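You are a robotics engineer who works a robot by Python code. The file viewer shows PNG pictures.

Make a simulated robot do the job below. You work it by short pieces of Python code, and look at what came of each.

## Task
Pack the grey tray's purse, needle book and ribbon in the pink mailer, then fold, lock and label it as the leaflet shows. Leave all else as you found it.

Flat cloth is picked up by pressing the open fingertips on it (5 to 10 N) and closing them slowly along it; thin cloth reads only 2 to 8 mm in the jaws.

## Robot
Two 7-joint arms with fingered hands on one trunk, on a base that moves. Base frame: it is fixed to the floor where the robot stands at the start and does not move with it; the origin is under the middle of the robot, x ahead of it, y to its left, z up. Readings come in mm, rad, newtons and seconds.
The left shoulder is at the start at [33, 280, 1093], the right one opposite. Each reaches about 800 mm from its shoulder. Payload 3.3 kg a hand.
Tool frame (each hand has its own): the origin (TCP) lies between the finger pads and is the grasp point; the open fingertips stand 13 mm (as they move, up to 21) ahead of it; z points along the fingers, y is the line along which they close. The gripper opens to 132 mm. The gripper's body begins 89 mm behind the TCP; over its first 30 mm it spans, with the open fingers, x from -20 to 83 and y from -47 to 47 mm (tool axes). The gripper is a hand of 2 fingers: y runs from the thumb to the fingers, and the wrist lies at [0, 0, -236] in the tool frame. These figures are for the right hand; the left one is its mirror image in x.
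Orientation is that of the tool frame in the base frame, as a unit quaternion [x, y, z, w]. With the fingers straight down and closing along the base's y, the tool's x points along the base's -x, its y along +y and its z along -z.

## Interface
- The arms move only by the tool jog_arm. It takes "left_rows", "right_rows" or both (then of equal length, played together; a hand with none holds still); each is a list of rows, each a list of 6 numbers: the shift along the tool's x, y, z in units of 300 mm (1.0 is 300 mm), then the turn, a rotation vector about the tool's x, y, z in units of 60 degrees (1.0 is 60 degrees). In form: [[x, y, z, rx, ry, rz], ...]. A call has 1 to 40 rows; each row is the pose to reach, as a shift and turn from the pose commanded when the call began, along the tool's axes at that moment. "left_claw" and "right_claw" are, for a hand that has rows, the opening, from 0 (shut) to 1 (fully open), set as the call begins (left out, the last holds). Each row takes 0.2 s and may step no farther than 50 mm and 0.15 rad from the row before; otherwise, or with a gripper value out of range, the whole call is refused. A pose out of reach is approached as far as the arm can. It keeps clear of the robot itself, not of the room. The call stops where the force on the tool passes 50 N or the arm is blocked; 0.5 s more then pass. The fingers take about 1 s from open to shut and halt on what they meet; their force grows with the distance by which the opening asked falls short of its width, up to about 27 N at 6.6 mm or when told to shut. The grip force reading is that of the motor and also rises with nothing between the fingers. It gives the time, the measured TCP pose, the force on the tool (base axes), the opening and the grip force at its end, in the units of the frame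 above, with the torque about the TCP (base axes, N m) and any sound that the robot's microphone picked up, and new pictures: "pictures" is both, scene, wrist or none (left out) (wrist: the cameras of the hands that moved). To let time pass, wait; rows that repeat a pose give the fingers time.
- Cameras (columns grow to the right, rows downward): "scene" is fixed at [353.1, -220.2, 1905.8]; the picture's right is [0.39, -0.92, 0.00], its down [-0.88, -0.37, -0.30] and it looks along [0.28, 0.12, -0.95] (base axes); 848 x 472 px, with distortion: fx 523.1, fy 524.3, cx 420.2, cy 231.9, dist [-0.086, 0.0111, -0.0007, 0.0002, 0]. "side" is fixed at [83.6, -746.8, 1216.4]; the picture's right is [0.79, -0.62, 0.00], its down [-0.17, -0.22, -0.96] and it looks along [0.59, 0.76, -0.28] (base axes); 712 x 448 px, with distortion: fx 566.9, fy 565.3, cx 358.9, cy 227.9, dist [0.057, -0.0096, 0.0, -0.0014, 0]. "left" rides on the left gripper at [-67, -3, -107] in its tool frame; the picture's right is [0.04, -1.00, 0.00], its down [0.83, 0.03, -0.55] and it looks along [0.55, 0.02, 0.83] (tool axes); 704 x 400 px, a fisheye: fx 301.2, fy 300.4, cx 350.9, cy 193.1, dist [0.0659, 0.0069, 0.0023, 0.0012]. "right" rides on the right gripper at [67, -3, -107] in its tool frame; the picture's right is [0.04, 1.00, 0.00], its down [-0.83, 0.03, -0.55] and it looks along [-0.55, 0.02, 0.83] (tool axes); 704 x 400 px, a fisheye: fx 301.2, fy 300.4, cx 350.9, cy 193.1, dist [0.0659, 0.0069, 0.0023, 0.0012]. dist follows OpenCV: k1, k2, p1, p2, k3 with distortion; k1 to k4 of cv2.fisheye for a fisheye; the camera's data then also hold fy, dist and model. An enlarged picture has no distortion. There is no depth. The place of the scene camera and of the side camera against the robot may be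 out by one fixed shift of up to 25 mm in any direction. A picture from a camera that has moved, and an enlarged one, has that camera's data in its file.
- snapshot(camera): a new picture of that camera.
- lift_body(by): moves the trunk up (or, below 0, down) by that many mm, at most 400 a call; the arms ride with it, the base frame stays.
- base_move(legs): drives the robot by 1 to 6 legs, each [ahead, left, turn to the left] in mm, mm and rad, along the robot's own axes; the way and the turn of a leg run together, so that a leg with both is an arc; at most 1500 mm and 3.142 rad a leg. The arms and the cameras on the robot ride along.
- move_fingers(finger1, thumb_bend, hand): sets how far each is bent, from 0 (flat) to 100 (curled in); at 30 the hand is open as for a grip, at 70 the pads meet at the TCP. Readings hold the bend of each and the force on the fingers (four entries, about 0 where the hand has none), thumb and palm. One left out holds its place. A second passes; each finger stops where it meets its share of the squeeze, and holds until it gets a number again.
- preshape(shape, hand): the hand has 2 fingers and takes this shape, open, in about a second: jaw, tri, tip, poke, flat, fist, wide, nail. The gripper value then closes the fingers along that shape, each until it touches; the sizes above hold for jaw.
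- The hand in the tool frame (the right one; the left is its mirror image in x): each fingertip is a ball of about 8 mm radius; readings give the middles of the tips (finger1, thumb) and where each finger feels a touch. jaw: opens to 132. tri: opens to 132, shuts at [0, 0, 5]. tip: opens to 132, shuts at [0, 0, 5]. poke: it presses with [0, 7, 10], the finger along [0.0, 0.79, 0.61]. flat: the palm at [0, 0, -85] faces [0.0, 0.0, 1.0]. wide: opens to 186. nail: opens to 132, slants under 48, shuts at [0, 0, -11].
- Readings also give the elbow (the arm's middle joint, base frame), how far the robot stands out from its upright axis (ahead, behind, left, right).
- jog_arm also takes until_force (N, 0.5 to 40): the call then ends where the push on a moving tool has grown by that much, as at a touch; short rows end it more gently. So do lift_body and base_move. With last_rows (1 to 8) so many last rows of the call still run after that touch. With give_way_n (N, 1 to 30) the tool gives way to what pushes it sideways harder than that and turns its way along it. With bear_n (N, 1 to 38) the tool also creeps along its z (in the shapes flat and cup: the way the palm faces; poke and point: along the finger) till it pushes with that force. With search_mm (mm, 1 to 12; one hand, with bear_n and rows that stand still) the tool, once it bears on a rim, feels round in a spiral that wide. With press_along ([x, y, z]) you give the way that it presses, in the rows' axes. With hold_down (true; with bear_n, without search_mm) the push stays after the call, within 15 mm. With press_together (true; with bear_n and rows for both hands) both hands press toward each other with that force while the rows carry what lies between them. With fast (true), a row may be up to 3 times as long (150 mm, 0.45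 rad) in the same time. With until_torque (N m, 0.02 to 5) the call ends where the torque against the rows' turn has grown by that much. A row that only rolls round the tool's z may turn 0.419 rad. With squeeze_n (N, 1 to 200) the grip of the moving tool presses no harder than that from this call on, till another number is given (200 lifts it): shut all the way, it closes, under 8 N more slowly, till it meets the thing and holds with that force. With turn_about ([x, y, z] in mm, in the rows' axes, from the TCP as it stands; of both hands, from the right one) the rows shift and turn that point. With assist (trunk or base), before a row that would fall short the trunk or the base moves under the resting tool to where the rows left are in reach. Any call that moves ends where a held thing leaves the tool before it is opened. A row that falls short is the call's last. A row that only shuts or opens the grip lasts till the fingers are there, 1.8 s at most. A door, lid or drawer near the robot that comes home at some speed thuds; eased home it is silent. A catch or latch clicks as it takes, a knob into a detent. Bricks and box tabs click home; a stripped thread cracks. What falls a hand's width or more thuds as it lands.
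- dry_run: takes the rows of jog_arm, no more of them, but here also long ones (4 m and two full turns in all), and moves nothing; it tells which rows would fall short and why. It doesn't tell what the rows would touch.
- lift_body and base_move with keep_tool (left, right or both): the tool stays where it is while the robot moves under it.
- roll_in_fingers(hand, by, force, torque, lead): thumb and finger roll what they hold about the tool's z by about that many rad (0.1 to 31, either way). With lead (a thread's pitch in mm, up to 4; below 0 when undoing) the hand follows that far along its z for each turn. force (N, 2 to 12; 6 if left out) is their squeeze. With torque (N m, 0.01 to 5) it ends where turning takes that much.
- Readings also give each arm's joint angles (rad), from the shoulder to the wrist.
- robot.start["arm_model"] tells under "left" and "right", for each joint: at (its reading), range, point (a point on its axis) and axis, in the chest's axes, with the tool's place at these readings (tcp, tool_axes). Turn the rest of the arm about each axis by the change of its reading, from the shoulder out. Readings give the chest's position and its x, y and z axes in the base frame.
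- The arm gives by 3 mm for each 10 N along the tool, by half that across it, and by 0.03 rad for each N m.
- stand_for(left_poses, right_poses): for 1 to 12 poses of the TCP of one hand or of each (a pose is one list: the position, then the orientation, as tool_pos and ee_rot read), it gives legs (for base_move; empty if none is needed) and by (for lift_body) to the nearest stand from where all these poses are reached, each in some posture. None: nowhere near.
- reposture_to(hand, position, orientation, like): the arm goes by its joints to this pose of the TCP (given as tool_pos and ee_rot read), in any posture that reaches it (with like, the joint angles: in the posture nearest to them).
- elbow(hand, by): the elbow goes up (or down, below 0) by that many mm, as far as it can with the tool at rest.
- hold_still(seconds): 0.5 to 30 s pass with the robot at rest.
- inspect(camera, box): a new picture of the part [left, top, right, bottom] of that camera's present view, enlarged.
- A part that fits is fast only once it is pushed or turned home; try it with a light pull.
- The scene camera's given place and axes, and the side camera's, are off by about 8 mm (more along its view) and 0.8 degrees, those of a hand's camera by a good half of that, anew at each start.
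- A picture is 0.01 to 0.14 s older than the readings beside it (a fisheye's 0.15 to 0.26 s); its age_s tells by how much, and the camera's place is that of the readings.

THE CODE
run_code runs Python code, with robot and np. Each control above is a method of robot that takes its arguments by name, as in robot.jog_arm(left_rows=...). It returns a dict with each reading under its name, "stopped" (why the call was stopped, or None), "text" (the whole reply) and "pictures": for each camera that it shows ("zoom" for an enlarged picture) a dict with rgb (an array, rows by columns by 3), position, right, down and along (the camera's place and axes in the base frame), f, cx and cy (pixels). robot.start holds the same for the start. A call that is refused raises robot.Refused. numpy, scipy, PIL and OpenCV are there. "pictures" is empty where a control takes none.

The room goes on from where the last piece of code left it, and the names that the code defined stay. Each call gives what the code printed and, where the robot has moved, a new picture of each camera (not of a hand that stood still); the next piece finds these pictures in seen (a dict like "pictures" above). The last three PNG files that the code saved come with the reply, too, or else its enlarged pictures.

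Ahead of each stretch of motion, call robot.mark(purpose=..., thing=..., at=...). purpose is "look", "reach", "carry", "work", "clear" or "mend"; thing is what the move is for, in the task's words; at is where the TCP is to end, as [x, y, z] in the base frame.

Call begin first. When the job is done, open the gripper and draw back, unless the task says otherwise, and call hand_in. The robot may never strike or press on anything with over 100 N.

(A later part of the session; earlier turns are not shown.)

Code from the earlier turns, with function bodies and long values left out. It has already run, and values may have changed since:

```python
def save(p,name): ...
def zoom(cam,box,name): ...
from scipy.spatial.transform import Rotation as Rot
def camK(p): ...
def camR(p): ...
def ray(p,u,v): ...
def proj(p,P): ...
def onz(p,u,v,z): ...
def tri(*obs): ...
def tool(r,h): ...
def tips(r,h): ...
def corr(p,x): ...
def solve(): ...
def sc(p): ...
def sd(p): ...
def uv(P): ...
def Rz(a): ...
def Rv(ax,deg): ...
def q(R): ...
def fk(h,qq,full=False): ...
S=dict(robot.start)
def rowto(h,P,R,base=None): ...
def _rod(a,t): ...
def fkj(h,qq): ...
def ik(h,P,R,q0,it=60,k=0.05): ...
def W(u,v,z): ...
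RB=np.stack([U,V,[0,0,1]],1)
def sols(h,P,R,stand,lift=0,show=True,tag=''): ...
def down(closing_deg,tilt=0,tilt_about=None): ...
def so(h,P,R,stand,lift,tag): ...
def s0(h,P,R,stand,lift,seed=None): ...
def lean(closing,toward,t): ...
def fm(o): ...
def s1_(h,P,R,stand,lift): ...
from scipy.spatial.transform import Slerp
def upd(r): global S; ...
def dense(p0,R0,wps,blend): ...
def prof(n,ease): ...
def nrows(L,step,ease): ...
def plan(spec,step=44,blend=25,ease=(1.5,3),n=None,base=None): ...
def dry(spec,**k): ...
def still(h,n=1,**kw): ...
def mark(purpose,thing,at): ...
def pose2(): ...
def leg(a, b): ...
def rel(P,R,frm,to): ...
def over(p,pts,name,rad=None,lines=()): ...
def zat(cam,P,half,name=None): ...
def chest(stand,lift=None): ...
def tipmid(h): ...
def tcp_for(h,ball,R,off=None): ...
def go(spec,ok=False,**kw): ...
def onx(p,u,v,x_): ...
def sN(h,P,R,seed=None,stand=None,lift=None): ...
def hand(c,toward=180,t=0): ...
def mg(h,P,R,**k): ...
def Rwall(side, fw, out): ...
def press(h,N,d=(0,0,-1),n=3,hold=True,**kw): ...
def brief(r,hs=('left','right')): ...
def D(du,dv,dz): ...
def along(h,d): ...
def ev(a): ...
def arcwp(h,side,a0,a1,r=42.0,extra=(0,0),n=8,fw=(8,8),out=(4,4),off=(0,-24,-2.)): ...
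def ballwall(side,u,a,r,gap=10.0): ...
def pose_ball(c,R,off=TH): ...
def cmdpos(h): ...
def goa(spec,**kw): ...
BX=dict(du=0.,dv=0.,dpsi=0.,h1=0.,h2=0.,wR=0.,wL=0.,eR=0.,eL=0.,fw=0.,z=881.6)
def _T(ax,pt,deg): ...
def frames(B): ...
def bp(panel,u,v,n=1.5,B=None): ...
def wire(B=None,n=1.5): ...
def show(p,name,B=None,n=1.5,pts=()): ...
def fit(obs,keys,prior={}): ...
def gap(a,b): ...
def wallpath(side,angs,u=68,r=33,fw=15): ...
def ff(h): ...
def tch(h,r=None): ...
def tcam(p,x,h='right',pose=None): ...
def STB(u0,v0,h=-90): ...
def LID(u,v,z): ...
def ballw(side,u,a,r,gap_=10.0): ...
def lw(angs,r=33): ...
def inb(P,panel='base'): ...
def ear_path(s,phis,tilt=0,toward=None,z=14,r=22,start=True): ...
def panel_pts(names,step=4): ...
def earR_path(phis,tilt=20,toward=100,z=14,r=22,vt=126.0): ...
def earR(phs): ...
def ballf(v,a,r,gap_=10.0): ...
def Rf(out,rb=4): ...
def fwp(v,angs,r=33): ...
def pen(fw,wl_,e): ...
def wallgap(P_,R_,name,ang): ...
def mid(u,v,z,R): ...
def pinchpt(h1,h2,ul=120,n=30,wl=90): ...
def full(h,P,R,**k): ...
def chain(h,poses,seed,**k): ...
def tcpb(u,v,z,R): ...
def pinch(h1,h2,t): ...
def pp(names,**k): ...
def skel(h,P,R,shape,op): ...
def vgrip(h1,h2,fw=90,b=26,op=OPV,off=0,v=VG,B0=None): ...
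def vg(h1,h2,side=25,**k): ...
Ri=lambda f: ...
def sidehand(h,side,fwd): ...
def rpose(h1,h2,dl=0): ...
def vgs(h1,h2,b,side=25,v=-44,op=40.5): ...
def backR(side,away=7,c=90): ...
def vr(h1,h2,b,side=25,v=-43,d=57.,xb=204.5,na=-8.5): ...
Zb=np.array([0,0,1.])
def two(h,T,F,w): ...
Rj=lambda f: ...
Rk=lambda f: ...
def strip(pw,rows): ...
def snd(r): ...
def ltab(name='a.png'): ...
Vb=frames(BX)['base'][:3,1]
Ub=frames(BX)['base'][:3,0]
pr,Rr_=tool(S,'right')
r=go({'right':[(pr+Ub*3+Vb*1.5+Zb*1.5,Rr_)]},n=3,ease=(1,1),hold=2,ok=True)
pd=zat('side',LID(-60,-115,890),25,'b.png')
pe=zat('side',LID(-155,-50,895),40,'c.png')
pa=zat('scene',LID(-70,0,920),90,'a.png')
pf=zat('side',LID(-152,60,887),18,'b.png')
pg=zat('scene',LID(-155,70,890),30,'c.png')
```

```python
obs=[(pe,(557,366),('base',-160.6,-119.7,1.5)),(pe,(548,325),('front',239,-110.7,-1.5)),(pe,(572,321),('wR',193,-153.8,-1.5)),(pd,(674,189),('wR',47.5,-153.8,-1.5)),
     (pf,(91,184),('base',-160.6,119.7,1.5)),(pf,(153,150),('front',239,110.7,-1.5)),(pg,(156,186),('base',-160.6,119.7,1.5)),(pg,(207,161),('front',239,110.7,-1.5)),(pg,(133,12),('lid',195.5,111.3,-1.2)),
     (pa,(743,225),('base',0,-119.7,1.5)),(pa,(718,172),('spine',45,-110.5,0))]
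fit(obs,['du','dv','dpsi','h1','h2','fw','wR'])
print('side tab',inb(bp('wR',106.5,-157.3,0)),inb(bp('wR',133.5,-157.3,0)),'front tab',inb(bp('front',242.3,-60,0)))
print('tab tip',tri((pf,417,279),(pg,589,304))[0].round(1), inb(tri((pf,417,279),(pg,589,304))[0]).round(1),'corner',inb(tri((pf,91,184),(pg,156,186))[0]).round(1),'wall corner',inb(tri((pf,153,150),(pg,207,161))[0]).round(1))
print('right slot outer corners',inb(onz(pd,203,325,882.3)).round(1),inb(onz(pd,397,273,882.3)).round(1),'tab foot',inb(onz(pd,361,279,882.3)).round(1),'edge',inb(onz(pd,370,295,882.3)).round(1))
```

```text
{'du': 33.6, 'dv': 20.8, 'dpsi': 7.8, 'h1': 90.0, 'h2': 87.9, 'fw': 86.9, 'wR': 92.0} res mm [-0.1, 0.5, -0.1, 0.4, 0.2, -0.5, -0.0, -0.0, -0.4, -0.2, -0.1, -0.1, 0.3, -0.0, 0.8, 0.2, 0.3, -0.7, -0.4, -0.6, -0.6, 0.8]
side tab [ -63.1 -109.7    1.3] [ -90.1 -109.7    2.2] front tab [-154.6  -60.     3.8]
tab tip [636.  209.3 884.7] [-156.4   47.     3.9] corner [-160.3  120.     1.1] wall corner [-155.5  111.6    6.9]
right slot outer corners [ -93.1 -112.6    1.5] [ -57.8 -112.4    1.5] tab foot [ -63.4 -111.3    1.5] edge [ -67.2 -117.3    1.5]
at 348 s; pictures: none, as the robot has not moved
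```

```python
Vb=frames(BX)['base'][:3,1]; Ub=frames(BX)['base'][:3,0]
pr,Rr_=tool(S,'right'); pl,Rl=tool(S,'left')
mark('work','tabs of the pink mailer',pr+Ub*2.3-Zb*4)
r=go({'right':[(pr+Ub*2.0-Zb*1,Rr_),(pr+Ub*2.3-Zb*4,Rr_)],'left':[(pl-Zb*5+Vb*1,Rl)]},blend=1,n=5,ease=(1,1),hold=2,ok=True)
print(snd(r)); print([inb(t).round(1) for t in tips(S,'right')])
pw=zat('left',LID(-70,113,890),70,'a.png'); pd=zat('side',LID(-60,-115,890),25,'b.png'); pf=zat('side',LID(-152,60,887),18,'c.png')
```

```text
t 350.6 stopped: stopped in row 7 (left hand): the held thing left the tool; the commanded pose is now the measured one {'heard': 'click, click'}
  right uvz [-84.4 -90.1 900.1] F [-0.2 -1.8  0.5] mean [-1.94, -4.3, 1.66] open 68.2 ff [0.9, 1.8, 0.0] tips [[-117.8, -64.2, 894.7], [-47.3, -110.4, 895.7]] touch [[-111.7, -64.2, 894.3], [-49.3, -103.6, 895.6]] q [1.68, 0.44, -2.08, 1.93, -0.53, -0.32, 0.33]
  left uvz [ -0.2 122.7 936. ] F [-1.2 -1.   6.5] mean [-0.46, 3.35, 19.53] open 20.6 ff [8.6, 3.3, 0.0] tips [[2.6, 106.8, 934.6], [-0.4, 134.5, 912.2]] touch [[1.7, 106.7, 929.6], [0.6, 128.3, 913.7]] q [1.34, 0.78, -1.55, 1.42, -0.69, 0.43, 0.85]
['heard: click, click']
[array([-161.5,  -63.6,   13.9]), array([ -98.1, -118.9,   14.9])]
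at 351 s; pictures: scene, side, a.png, b.png, c.png
```

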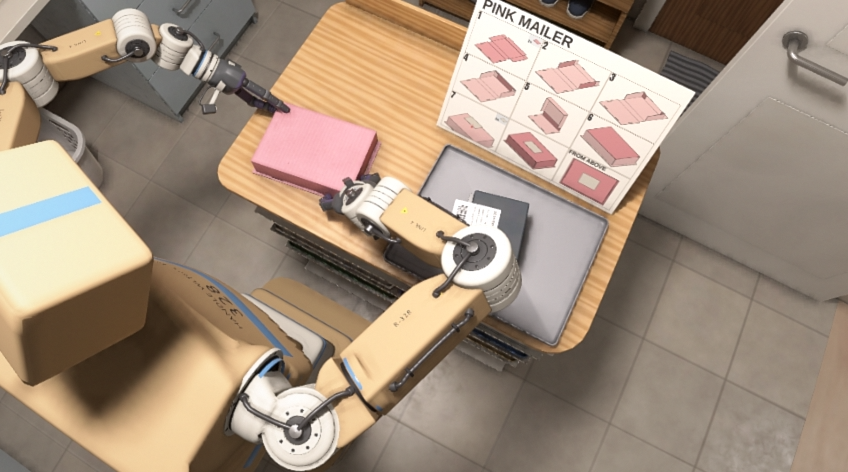

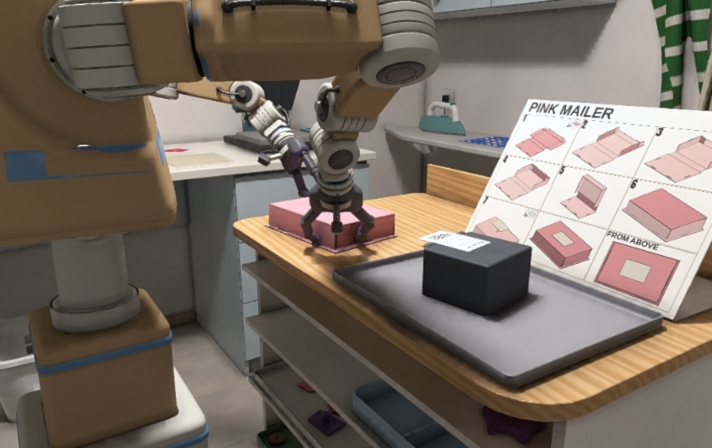

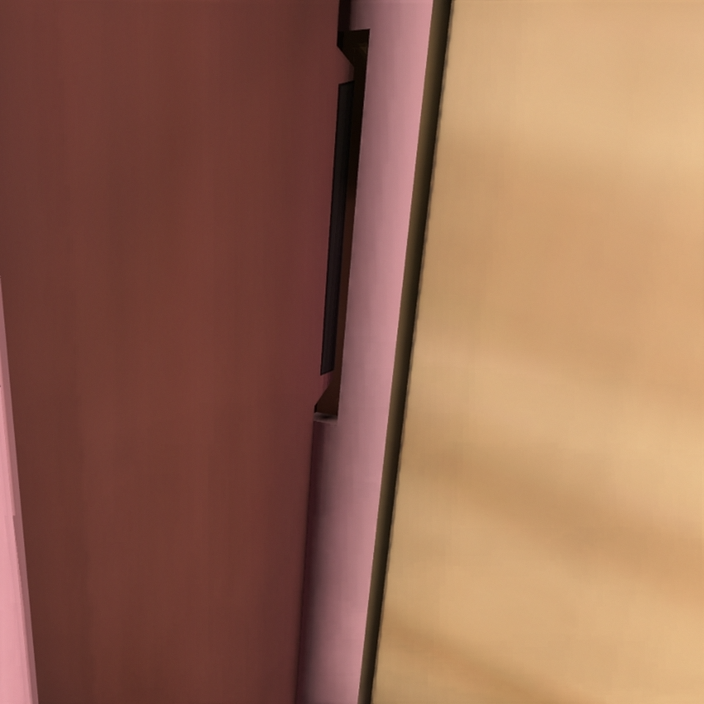

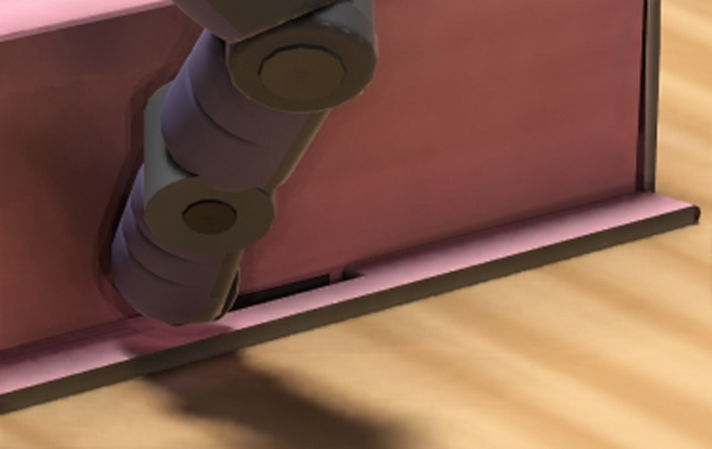

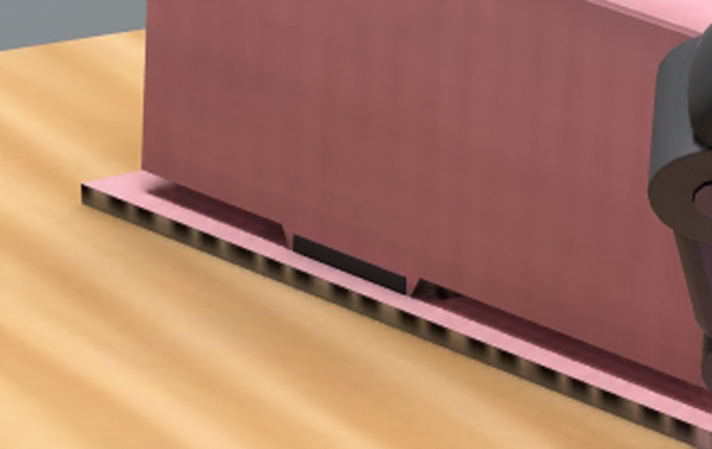

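```python
print('front tab foot',[inb(onz(pf,*a,882.3)).round(1) for a in[(293,252),(407,294)]],'edge',[inb(onz(pf,*a,882.3)).round(1) for a in[(81,184),(293,263),(407,306)]],'slot end',inb(onz(pf,441,300,882.3)).round(1),inb(onz(pf,463,296,882.3)).round(1))
pa=zat('scene',LID(-70,0,920),90,'a.png'); pg=zat('scene',LID(-155,70,890),30,'b.png'); pw2=zat('right',LID(-150,-90,886),70,'c.png')
for h in('left','right'): print(h,(cmdpos(h)-tool(S,h)[0])@RB)
```

```text
front tab foot [array([-155.7,   72.9,    1.5]), array([-154.8,   47.4,    1.5])] edge [array([-160. ,  118.1,    1.5]), array([-158.5,   68.6,    1.5]), array([-157.8,   43. ,    1.5])] slot end [-152.9   42.4    1.5] [-149.8   42.1    1.5]
left [-0.7  1.6 -3.7]
right [-0.8  1.2 -0.9]
at 351 s; pictures: scene, side, a.png, b.png, c.png
```

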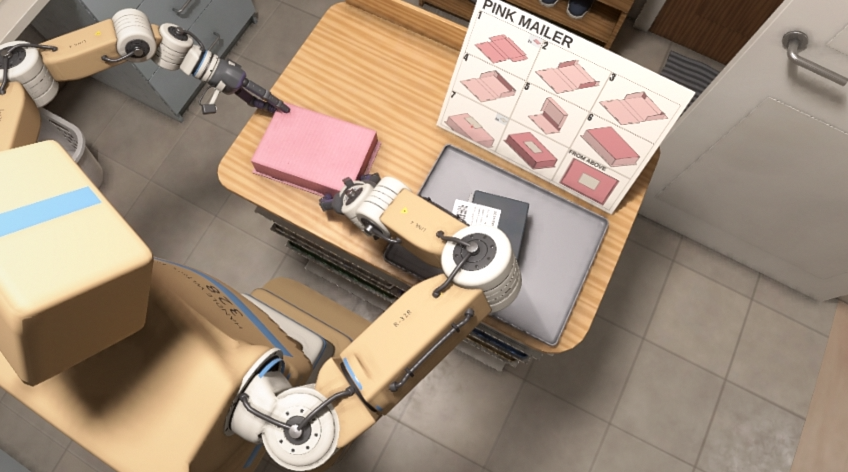

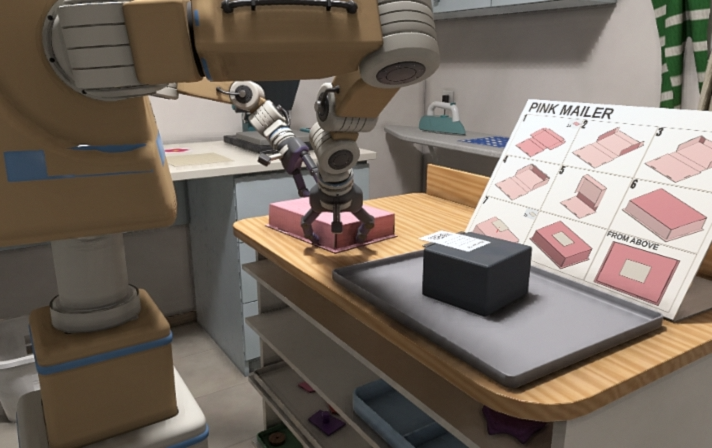

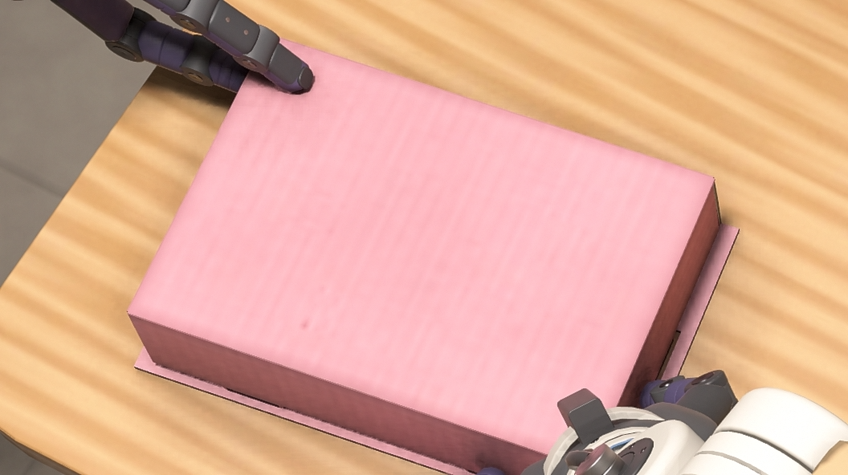

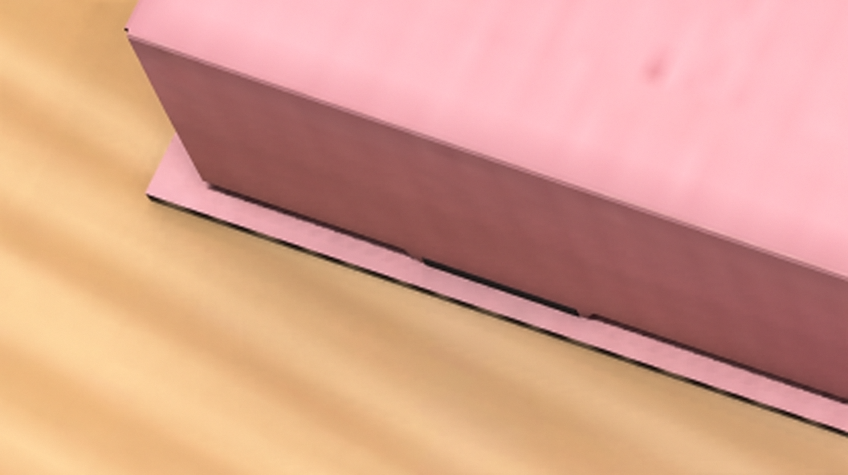

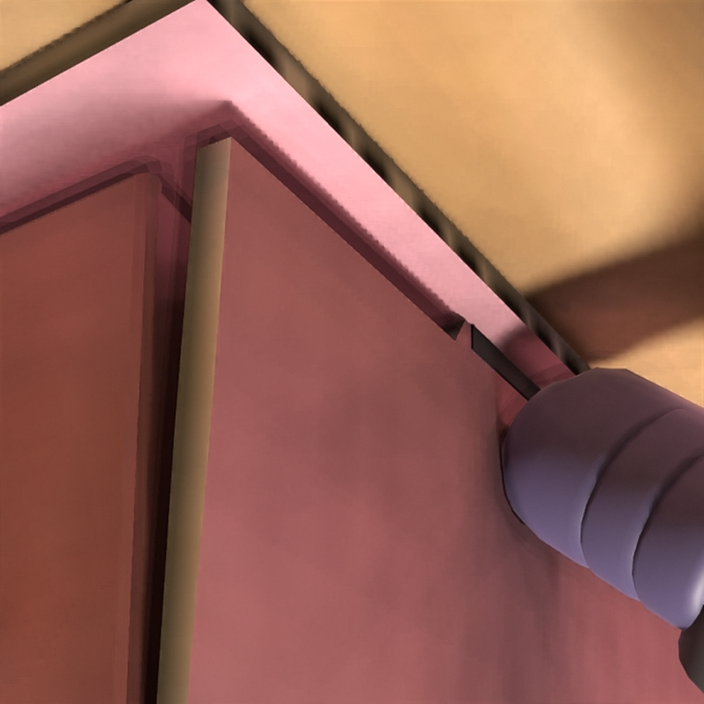

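```python
print(S['right_bend'])
mark('work','front tabs of the pink mailer',tool(S,'right')[0])
r=upd(robot.move_fingers(hand='right',finger1=S['right_bend'][0]+4.5)); brief(r); print(S['right_bend'],snd(r)); print([inb(t).round(1) for t in tips(S,'right')])
pf=zat('side',LID(-152,60,887),18,'a.png'); pg=zat('scene',LID(-155,70,890),30,'b.png'); pw2=zat('right',LID(-150,-90,886),70,'c.png')
```

```text
[49.0, 50.0]
t 351.5 stopped: None {}
  left uvz [ -0.9 124.9 935.7] F [-1.3  3.2  7.5] mean [-0.91, 3.04, 5.79] open 15.3 ff [8.3, 9.5, 0.0] tips [[1.6, 107.1, 934.5], [-0.9, 134.7, 922.2]] touch [[1.3, 107.1, 928.5], [-2.1, 127.9, 917.0]] q [1.35, 0.79, -1.55, 1.42, -0.69, 0.43, 0.85]
  right uvz [-84.6 -90.  900. ] F [-1.1 -1.7  1. ] mean [-1.24, -2.01, 1.04] open 66.0 ff [1.8, 3.2, 0.0] tips [[-115.1, -67.0, 894.8], [-47.8, -111.2, 895.9]] touch [[-108.7, -66.5, 895.5], [-48.3, -104.6, 896.0]] q [1.68, 0.44, -2.08, 1.94, -0.53, -0.32, 0.33]
[52.0, 50.0] []
[array([-159.3,  -66.8,   14. ]), array([ -98.6, -119.7,   15.1])]
at 352 s; pictures: scene, left, side, a.png, b.png, c.png
```

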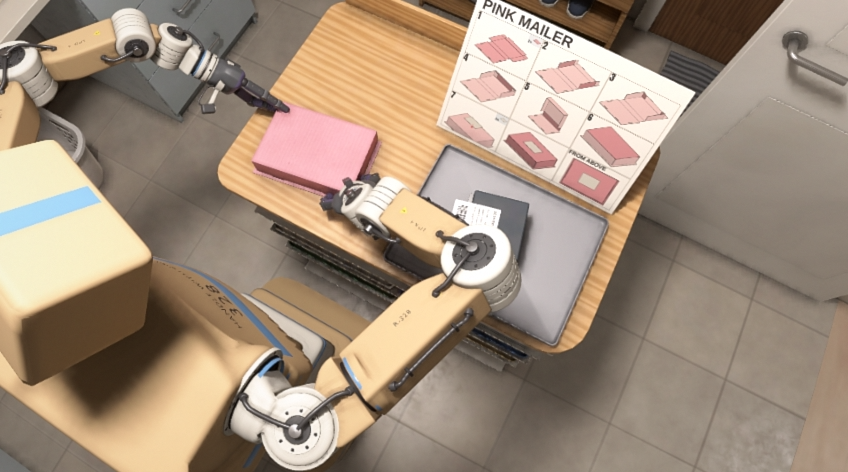

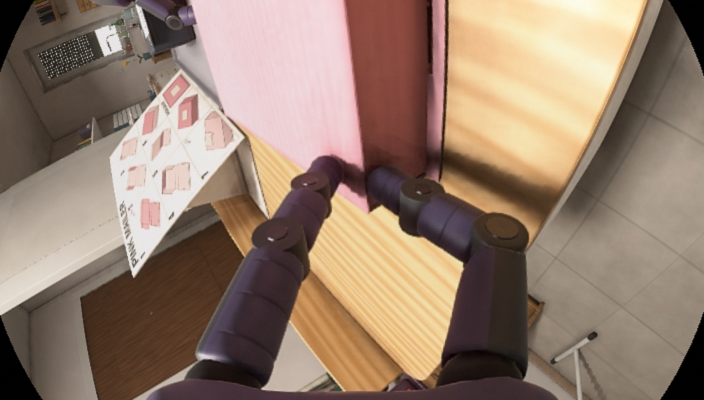

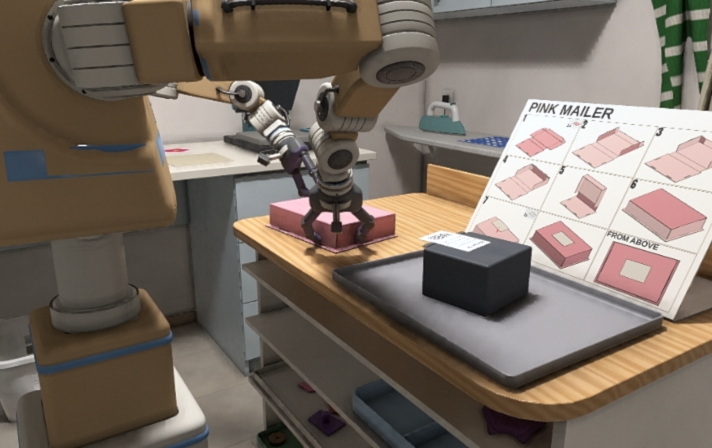

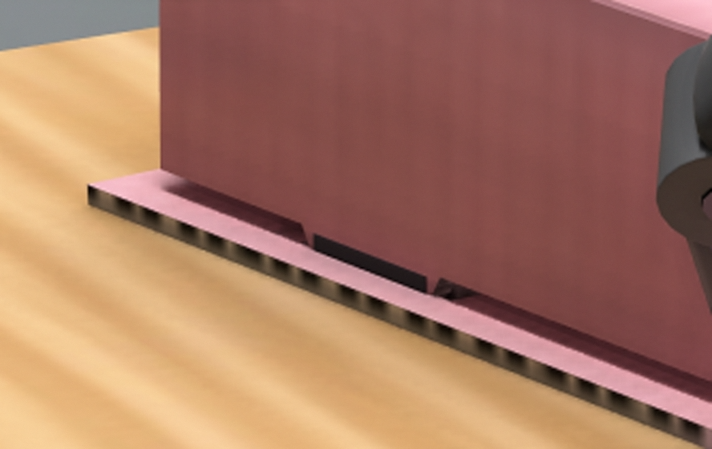

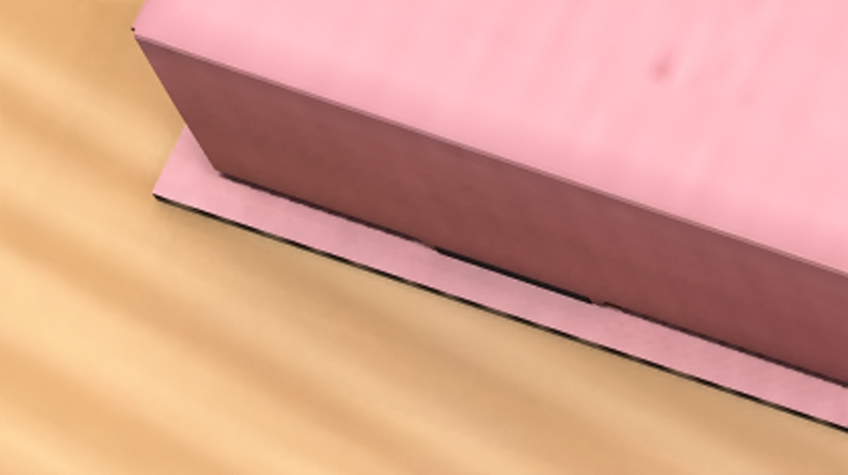

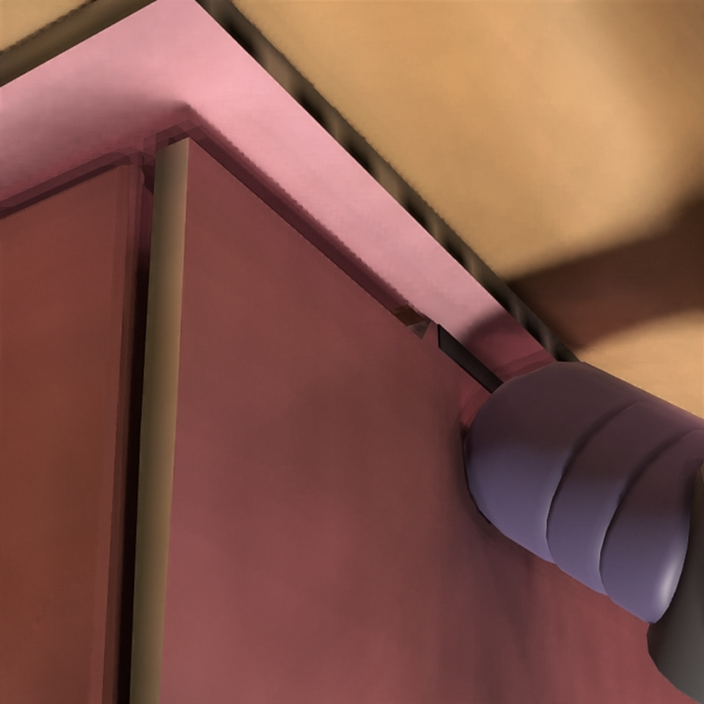

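```python
r=upd(robot.move_fingers(hand='right',finger1=57)); brief(r); print(S['right_bend'],S['left_bend'],snd(r)); print([inb(t).round(1) for t in tips(S,'right')])
pf=zat('side',LID(-152,60,887),18,'a.png'); pg=zat('scene',LID(-155,70,890),30,'b.png'); pw2=zat('right',LID(-150,-90,886),70,'c.png')
```

```text
t 352.4 stopped: None {}
  left uvz [ -0.8 125.  935.8] F [-0.6  2.9  7.5] mean [-0.91, 3.37, 6.45] open 15.0 ff [8.4, 9.3, 0.1] tips [[1.7, 107.1, 934.6], [-0.8, 134.7, 922.3]] touch [[1.6, 107.6, 929.1], [-1.2, 127.9, 918.0]] q [1.35, 0.79, -1.55, 1.42, -0.69, 0.43, 0.85]
  right uvz [-84.9 -89.9 900.1] F [-2.7 -2.1  1.6] mean [-1.19, -2.37, 0.94] open 64.0 ff [3.8, 3.7, 0.0] tips [[-112.3, -68.1, 896.1], [-45.3, -111.1, 896.2]] touch [[-107.2, -67.3, 895.3], [-47.0, -104.6, 895.2]] q [1.68, 0.44, -2.08, 1.94, -0.53, -0.32, 0.33]
[53.0, 49.0] [63.0, 62.0] []
[array([-156.6,  -68.2,   15.3]), array([ -96.1, -119.9,   15.4])]
at 352 s; pictures: scene, side, a.png, b.png, c.png
```

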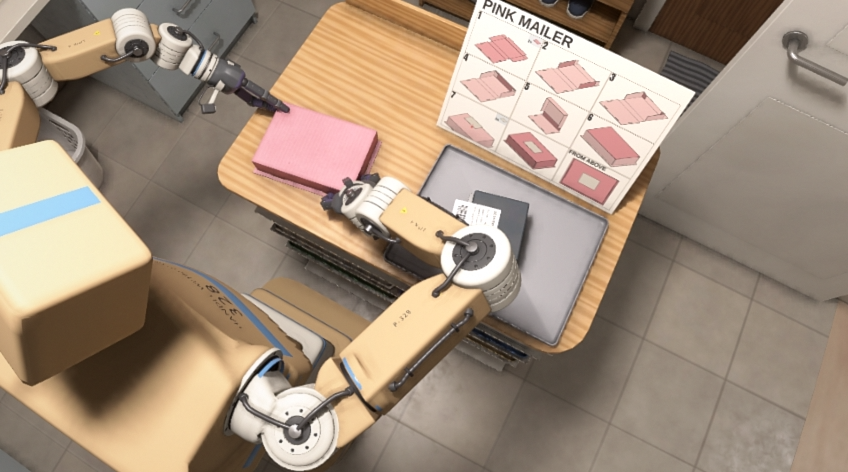

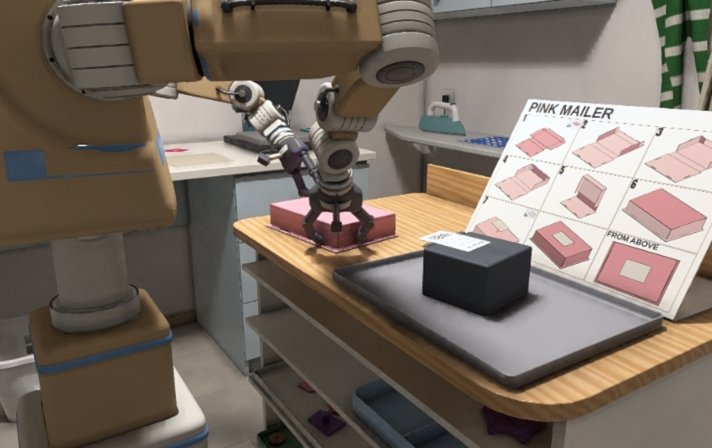

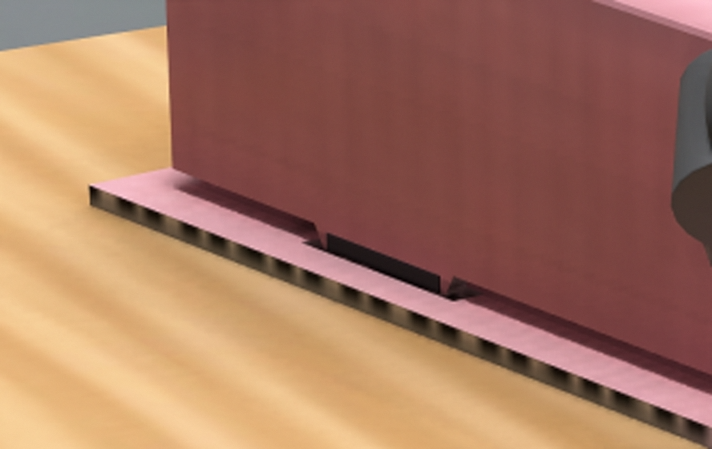

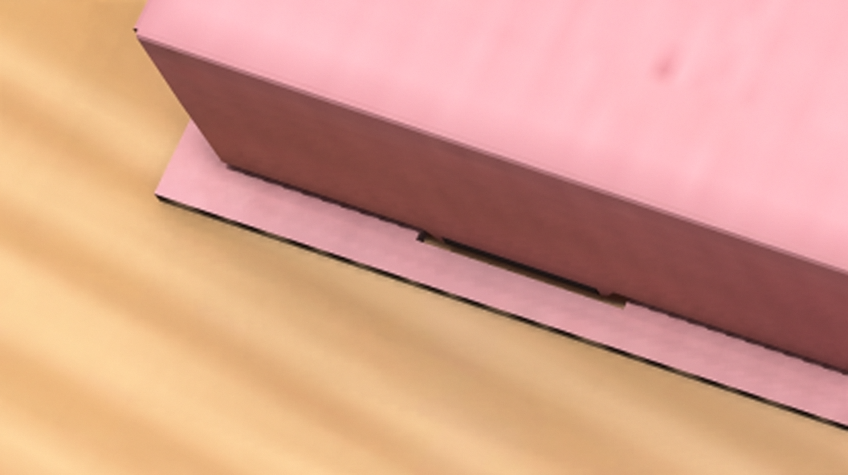

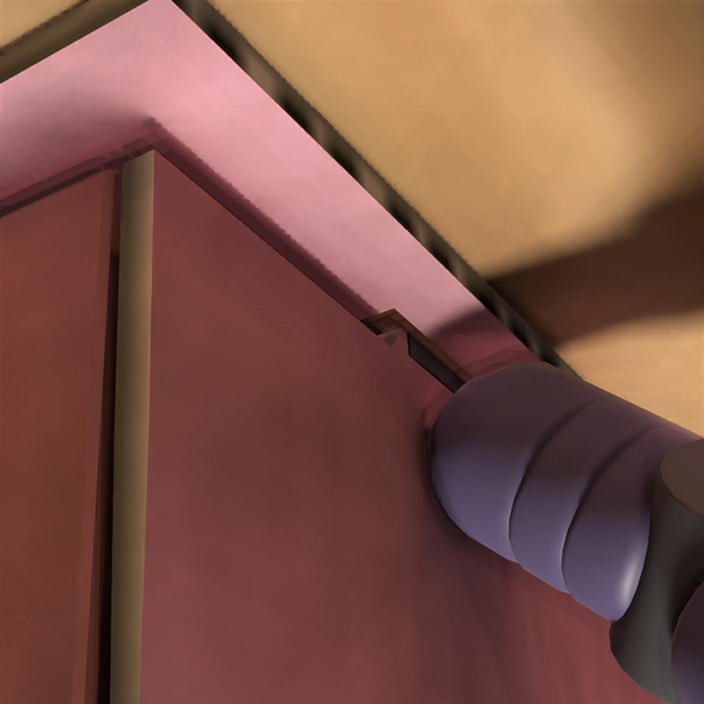

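```python
pr,Rr_=tool(S,'right')
mark('work','front tabs of the pink mailer',pr-Zb*4)
r=go({'right':[(pr-Zb*4.5,Rr_)]},n=4,ease=(1,1),hold=2,ok=True)
print(snd(r)); brief(S,['left']); print([inb(t).round(1) for t in tips(S,'right')])
pf=zat('side',LID(-152,60,887),18,'a.png'); pd=zat('side',LID(-60,-115,890),25,'b.png'); pw2=zat('right',LID(-150,-90,886),70,'c.png')
```

```text
t 353.7 stopped: None {}
  right uvz [-85.7 -89.7 897.6] F [-4.3 -4.4  9.3] mean [-3.37, -4.26, 9.45] open 64.2 ff [10.9, 4.6, 0.1] tips [[-113.1, -67.9, 893.8], [-46.1, -111.0, 893.4]] touch [[-111.4, -66.9, 886.4], [-48.5, -103.6, 893.4]] q [1.68, 0.44, -2.08, 1.93, -0.52, -0.31, 0.32]
[]
t 353.7 stopped: None {'cut short': 'leg 2', 'heard': 'click, click'}
  left uvz [ -1.  124.8 935.9] F [-0.7  3.1  6.1] mean [-1.05, 3.38, 6.05] open 14.7 ff [8.2, 8.7, 0.0] tips [[1.5, 107.0, 934.7], [-0.9, 135.7, 922.3]] touch [[1.3, 107.3, 929.6], [-2.1, 128.4, 917.8]] q [1.35, 0.78, -1.55, 1.41, -0.69, 0.43, 0.85]
[array([-157.4,  -67.9,   13. ]), array([ -96.9, -119.7,   12.6])]
at 354 s; pictures: scene, side, a.png, b.png, c.png
```

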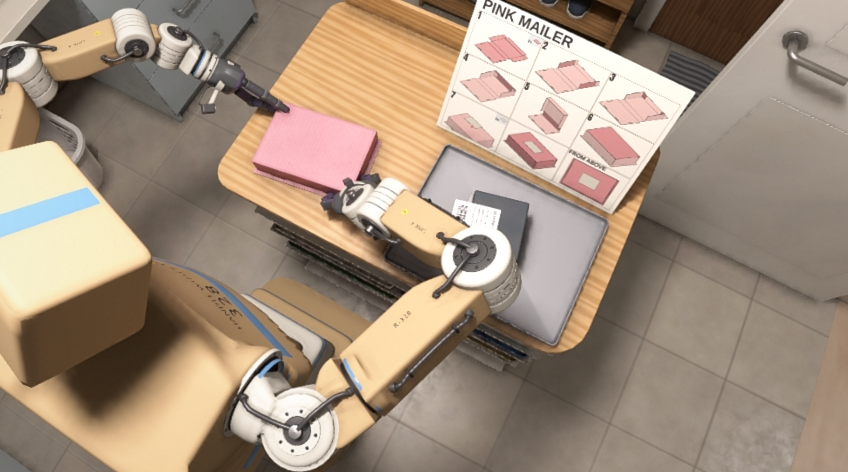

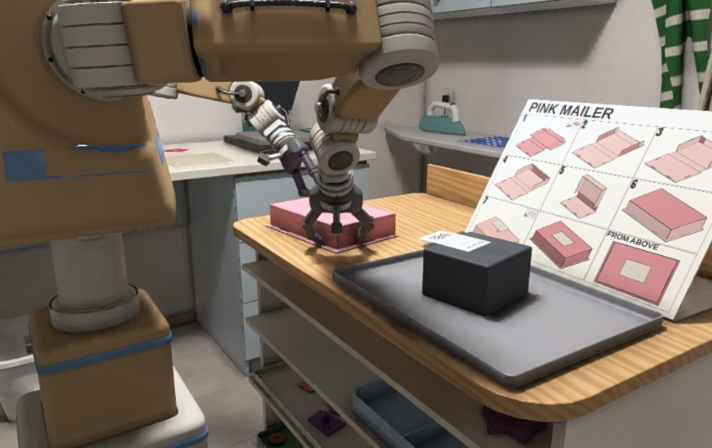

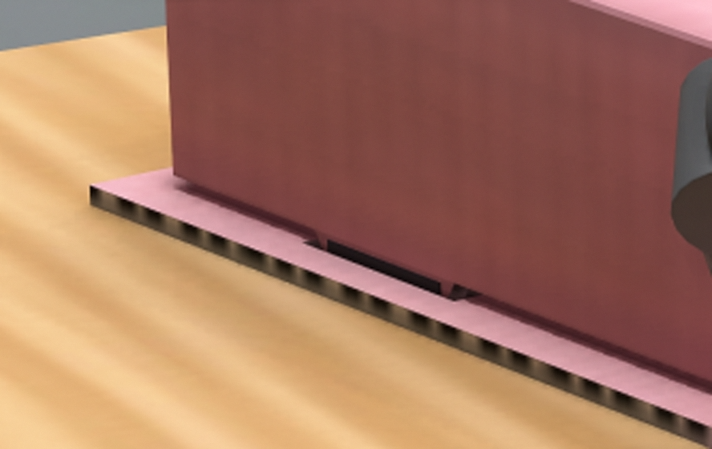

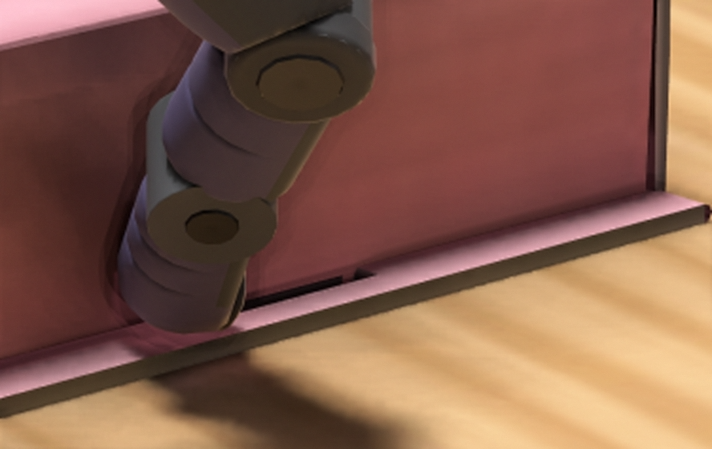

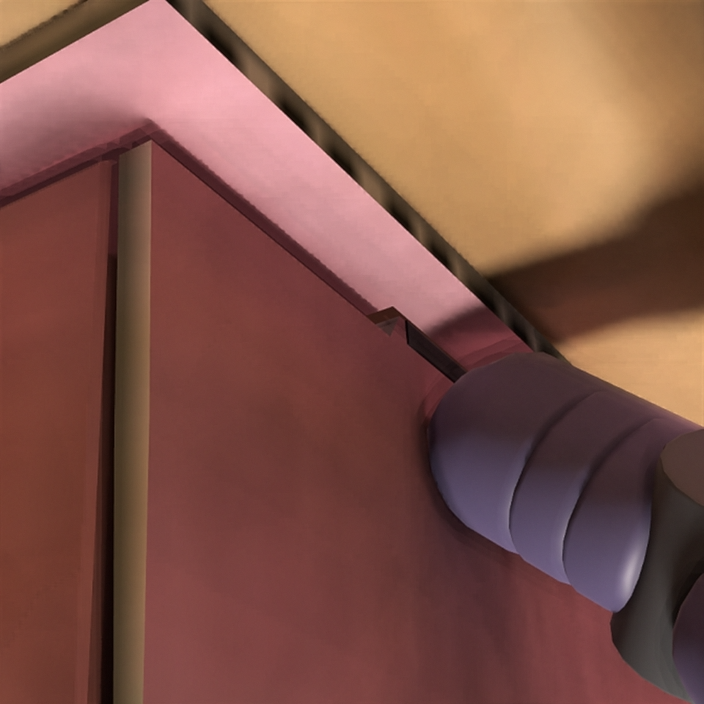

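```python
S.pop('heard',None); S.pop('cut short',None)
BX.update(du=35.5,dv=20.5,dpsi=9,h1=90,h2=89.3,fw=91,wR=91,wL=91)
pa=zat('scene',LID(-70,0,920),90,'a.png'); show(pa,'a.png')
Vb=frames(BX)['base'][:3,1]; Ub=frames(BX)['base'][:3,0]
RP=hand(-90+BX['dpsi'],90+BX['dpsi'],4); PP_=tcpb(-134,35,940,RP)
pl,Rl=tool(S,'left'); sl=Slerp([0,1],Rot.from_matrix([Rl,RP])); Rj=lambda f: sl([f]).as_matrix()[0]
Lw=[(pl+Vb*6+Zb*8,Rl),(pl+Zb*36-Ub*25-Vb*8,Rj(.35)),(PP_+Zb*14,RP),(PP_,RP)]
boxC=panel_pts(['spine','lid','wL','wR','front','base'],4); Rsk=skel('right',*tool(S,'right'),'jaw',64)
ss,PP,QQ=dense(pl,Rl,Lw,8); qq=S['left_joint angles']
for i in np.linspace(0,len(ss)-1,12).astype(int):
    R=Rot.from_quat(QQ[i]).as_matrix(); sk=skel('left',PP[i],R,'jaw',40); qq,m=sN('left',PP[i],R,seed=qq)
    print(round(ss[i]),inb(PP[i]).round(),gap(sk,boxC)[:2],gap(sk,Rsk)[0],round(m,2))
r=dry({'left':Lw},blend=8)
```

```text
0 [-20. 109.  55.] (2.6, 21) 197.2 0.8
27 [-24. 112.  68.] (5.7, 21) 199.9 0.76
54 [-31. 108.  76.] (6.4, 21) 194.0 0.71
80 [-38. 104.  84.] (11.1, 21) 188.6 0.66
107 [-46. 100.  91.] (16.7, 21) 182.0 0.62
134 [-59.  90.  89.] (14.7, 21) 165.8 0.6
161 [-73.  80.  87.] (15.2, 21) 148.9 0.57
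187 [-87.  70.  85.] (15.7, 21) 132.7 0.55
215 [-100.   60.   83.] (15.6, 21) 116.3 0.52
241 [-114.   50.   81.] (15.6, 21) 100.6 0.5
268 [-127.   40.   79.] (15.6, 21) 84.8 0.47
295 [-134.   35.   64.] (1.8, 21) 70.8 0.43
9 rows: ['every row is in reach', 'left fingertips at the last pose, as now bent (base frame): [[661.0, 184.0, 927.0], [659.0, 212.0, 939.0]]']
at 354 s; pictures: scene, side, a.png
```

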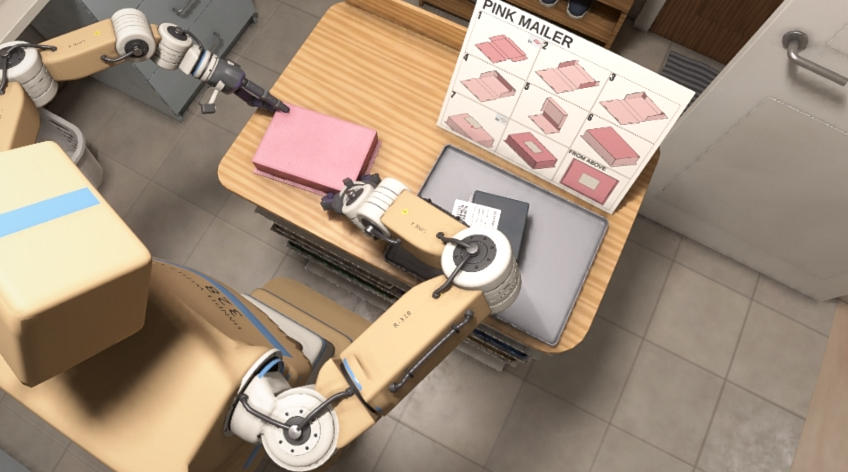

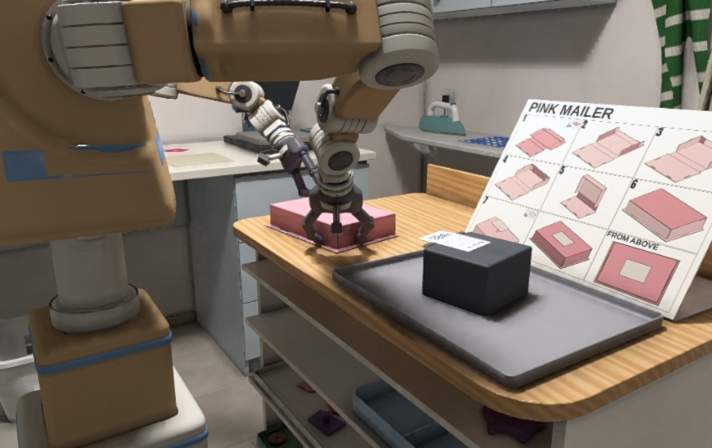

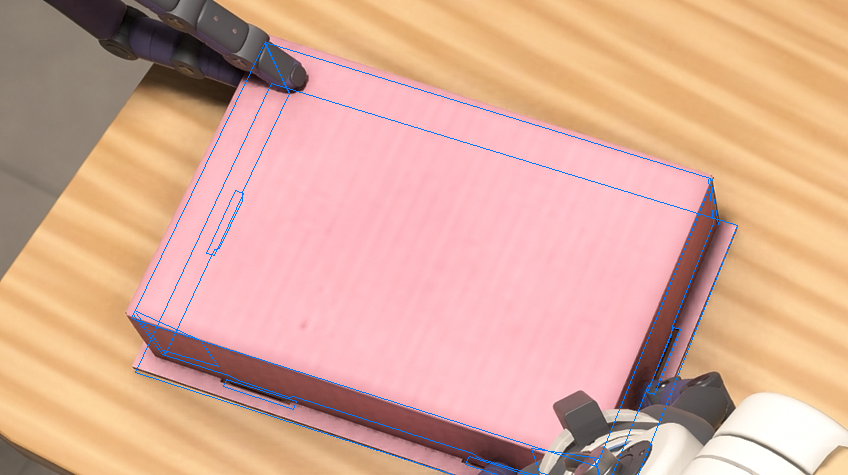

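```python
mark('reach','lid of the pink mailer',PP_)
r=goa({'left':Lw},blend=8,ease=(3,3),left_claw=40/132)
print(snd(r)); brief(S,['right'])
mark('work','front tabs of the pink mailer',PP_-Zb*7)
r=press('left',20,n=4,hold=False); print(snd(r))
pf=zat('side',LID(-152,60,887),18,'a.png'); pd=zat('side',LID(-60,-115,890),25,'b.png'); pw2=zat('right',LID(-150,-90,886),70,'c.png')
```

```text
t 356.9 stopped: None {}
  left uvz [-103.4   36.6  945.1] F [ 0.3 -1.3  1.6]  open 38.7 ff [0.1, 1.8, 0.0] tips [[-99.4, 8.4, 941.1], [-107.7, 64.6, 939.3]] touch [None, [-111.0, 66.0, 928.6]] q [1.83, 0.08, -1.86, 1.55, -1.24, 0.24, 1.65]
[]
t 356.9 stopped: None {}
  right uvz [-84.2 -88.  896.7] F [-0.6 -0.7  7.8] mean [-3.37, -4.26, 9.45] open 63.0 ff [11.1, 2.7, 0.0] tips [[-111.6, -66.1, 893.0], [-47.2, -108.9, 892.4]] touch [[-110.1, -65.0, 885.9], [-47.1, -102.7, 891.8]] q [1.68, 0.44, -2.07, 1.93, -0.52, -0.31, 0.32]
t 358.2 stopped: None {'heard': 'click, click'}
  left uvz [-103.    37.2  941.6] F [-1.7  0.3 19.4] mean [-1.73, 0.51, 14.45] open 39.1 ff [0.1, 19.1, 0.0] tips [[-98.8, 9.0, 937.1], [-107.0, 63.8, 936.7]] touch [None, [-106.5, 66.0, 927.7]] q [1.83, 0.07, -1.87, 1.53, -1.24, 0.25, 1.64]
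['heard: click, click']
at 358 s; pictures: scene, left, side, a.png, b.png, c.png
```

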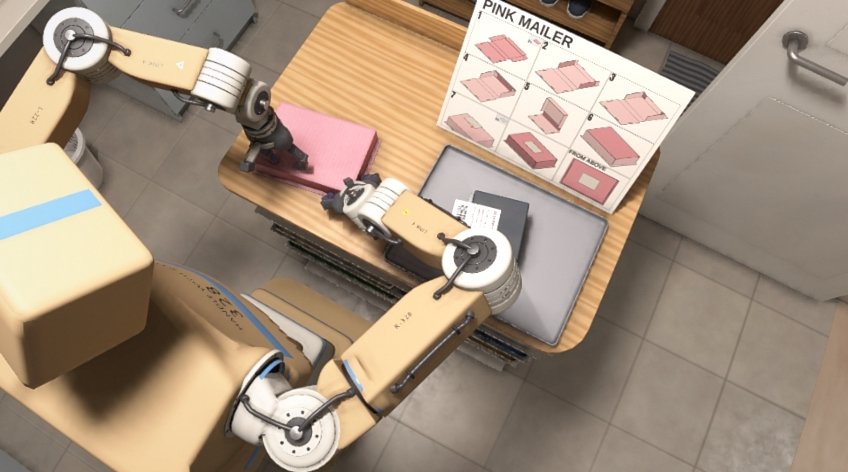

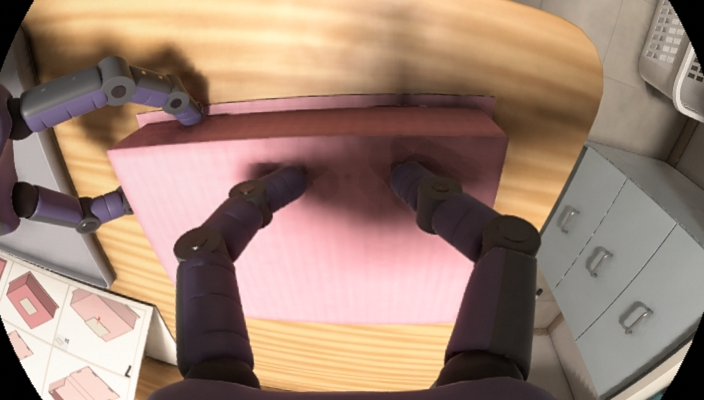

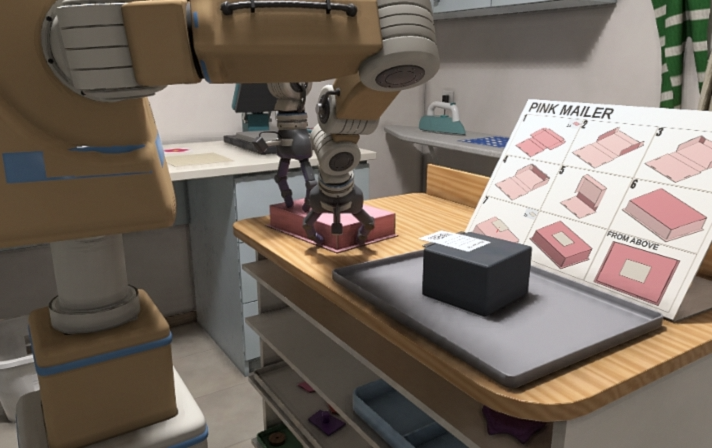

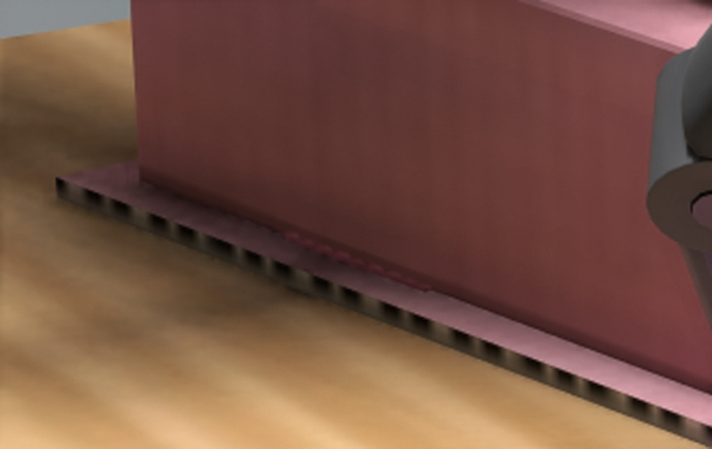

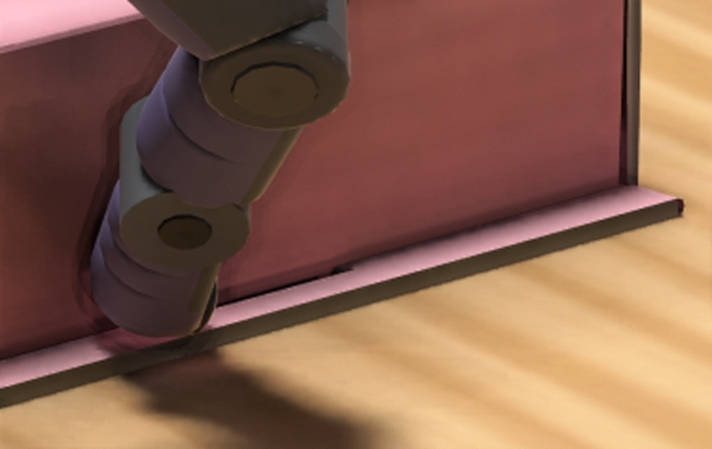

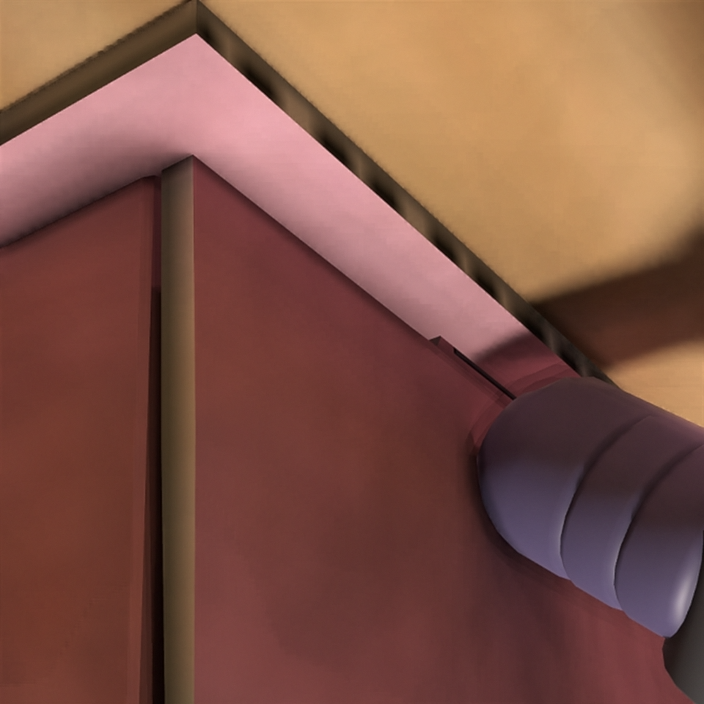

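```python
S.pop('heard',None)
pl,Rl=tool(S,'left'); pr,Rr_=tool(S,'right')
mark('work','lid of the pink mailer',pr+Zb*8)
r=go({'left':[(pl+Zb*35,Rl)],'right':[(pr+Zb*9,Rr_)]},n=5,ease=(1,2),hold=1,ok=True); print(snd(r))
pe=zat('side',LID(-150,-60,895),50,'a.png'); pw2=zat('right',LID(-150,-100,886),80,'b.png')
```

```text
t 359.9 stopped: stopped in row 6 (right hand): the held thing left the tool; the commanded pose is now the measured one {}
  left uvz [-103.5   36.7  969.9] F [ 0.  -0.3 -0.2]  open 38.8 ff [0.0, 0.0, 0.0] tips [[-99.4, 8.5, 965.9], [-107.7, 63.2, 962.7]]  q [1.91, 0.09, -1.87, 1.57, -1.22, 0.31, 1.67]
  right uvz [-84.5 -88.9 902.1] F [ 0.1  0.2 -0.7]  open 52.6 ff [0.4, 0.3, 0.0] tips [[-106.8, -70.6, 897.8], [-49.0, -108.2, 898.2]] touch [[-98.8, -69.9, 897.4], None] q [1.69, 0.44, -2.07, 1.94, -0.54, -0.32, 0.33]
[]
at 360 s; pictures: scene, right, left, side, a.png, b.png
```

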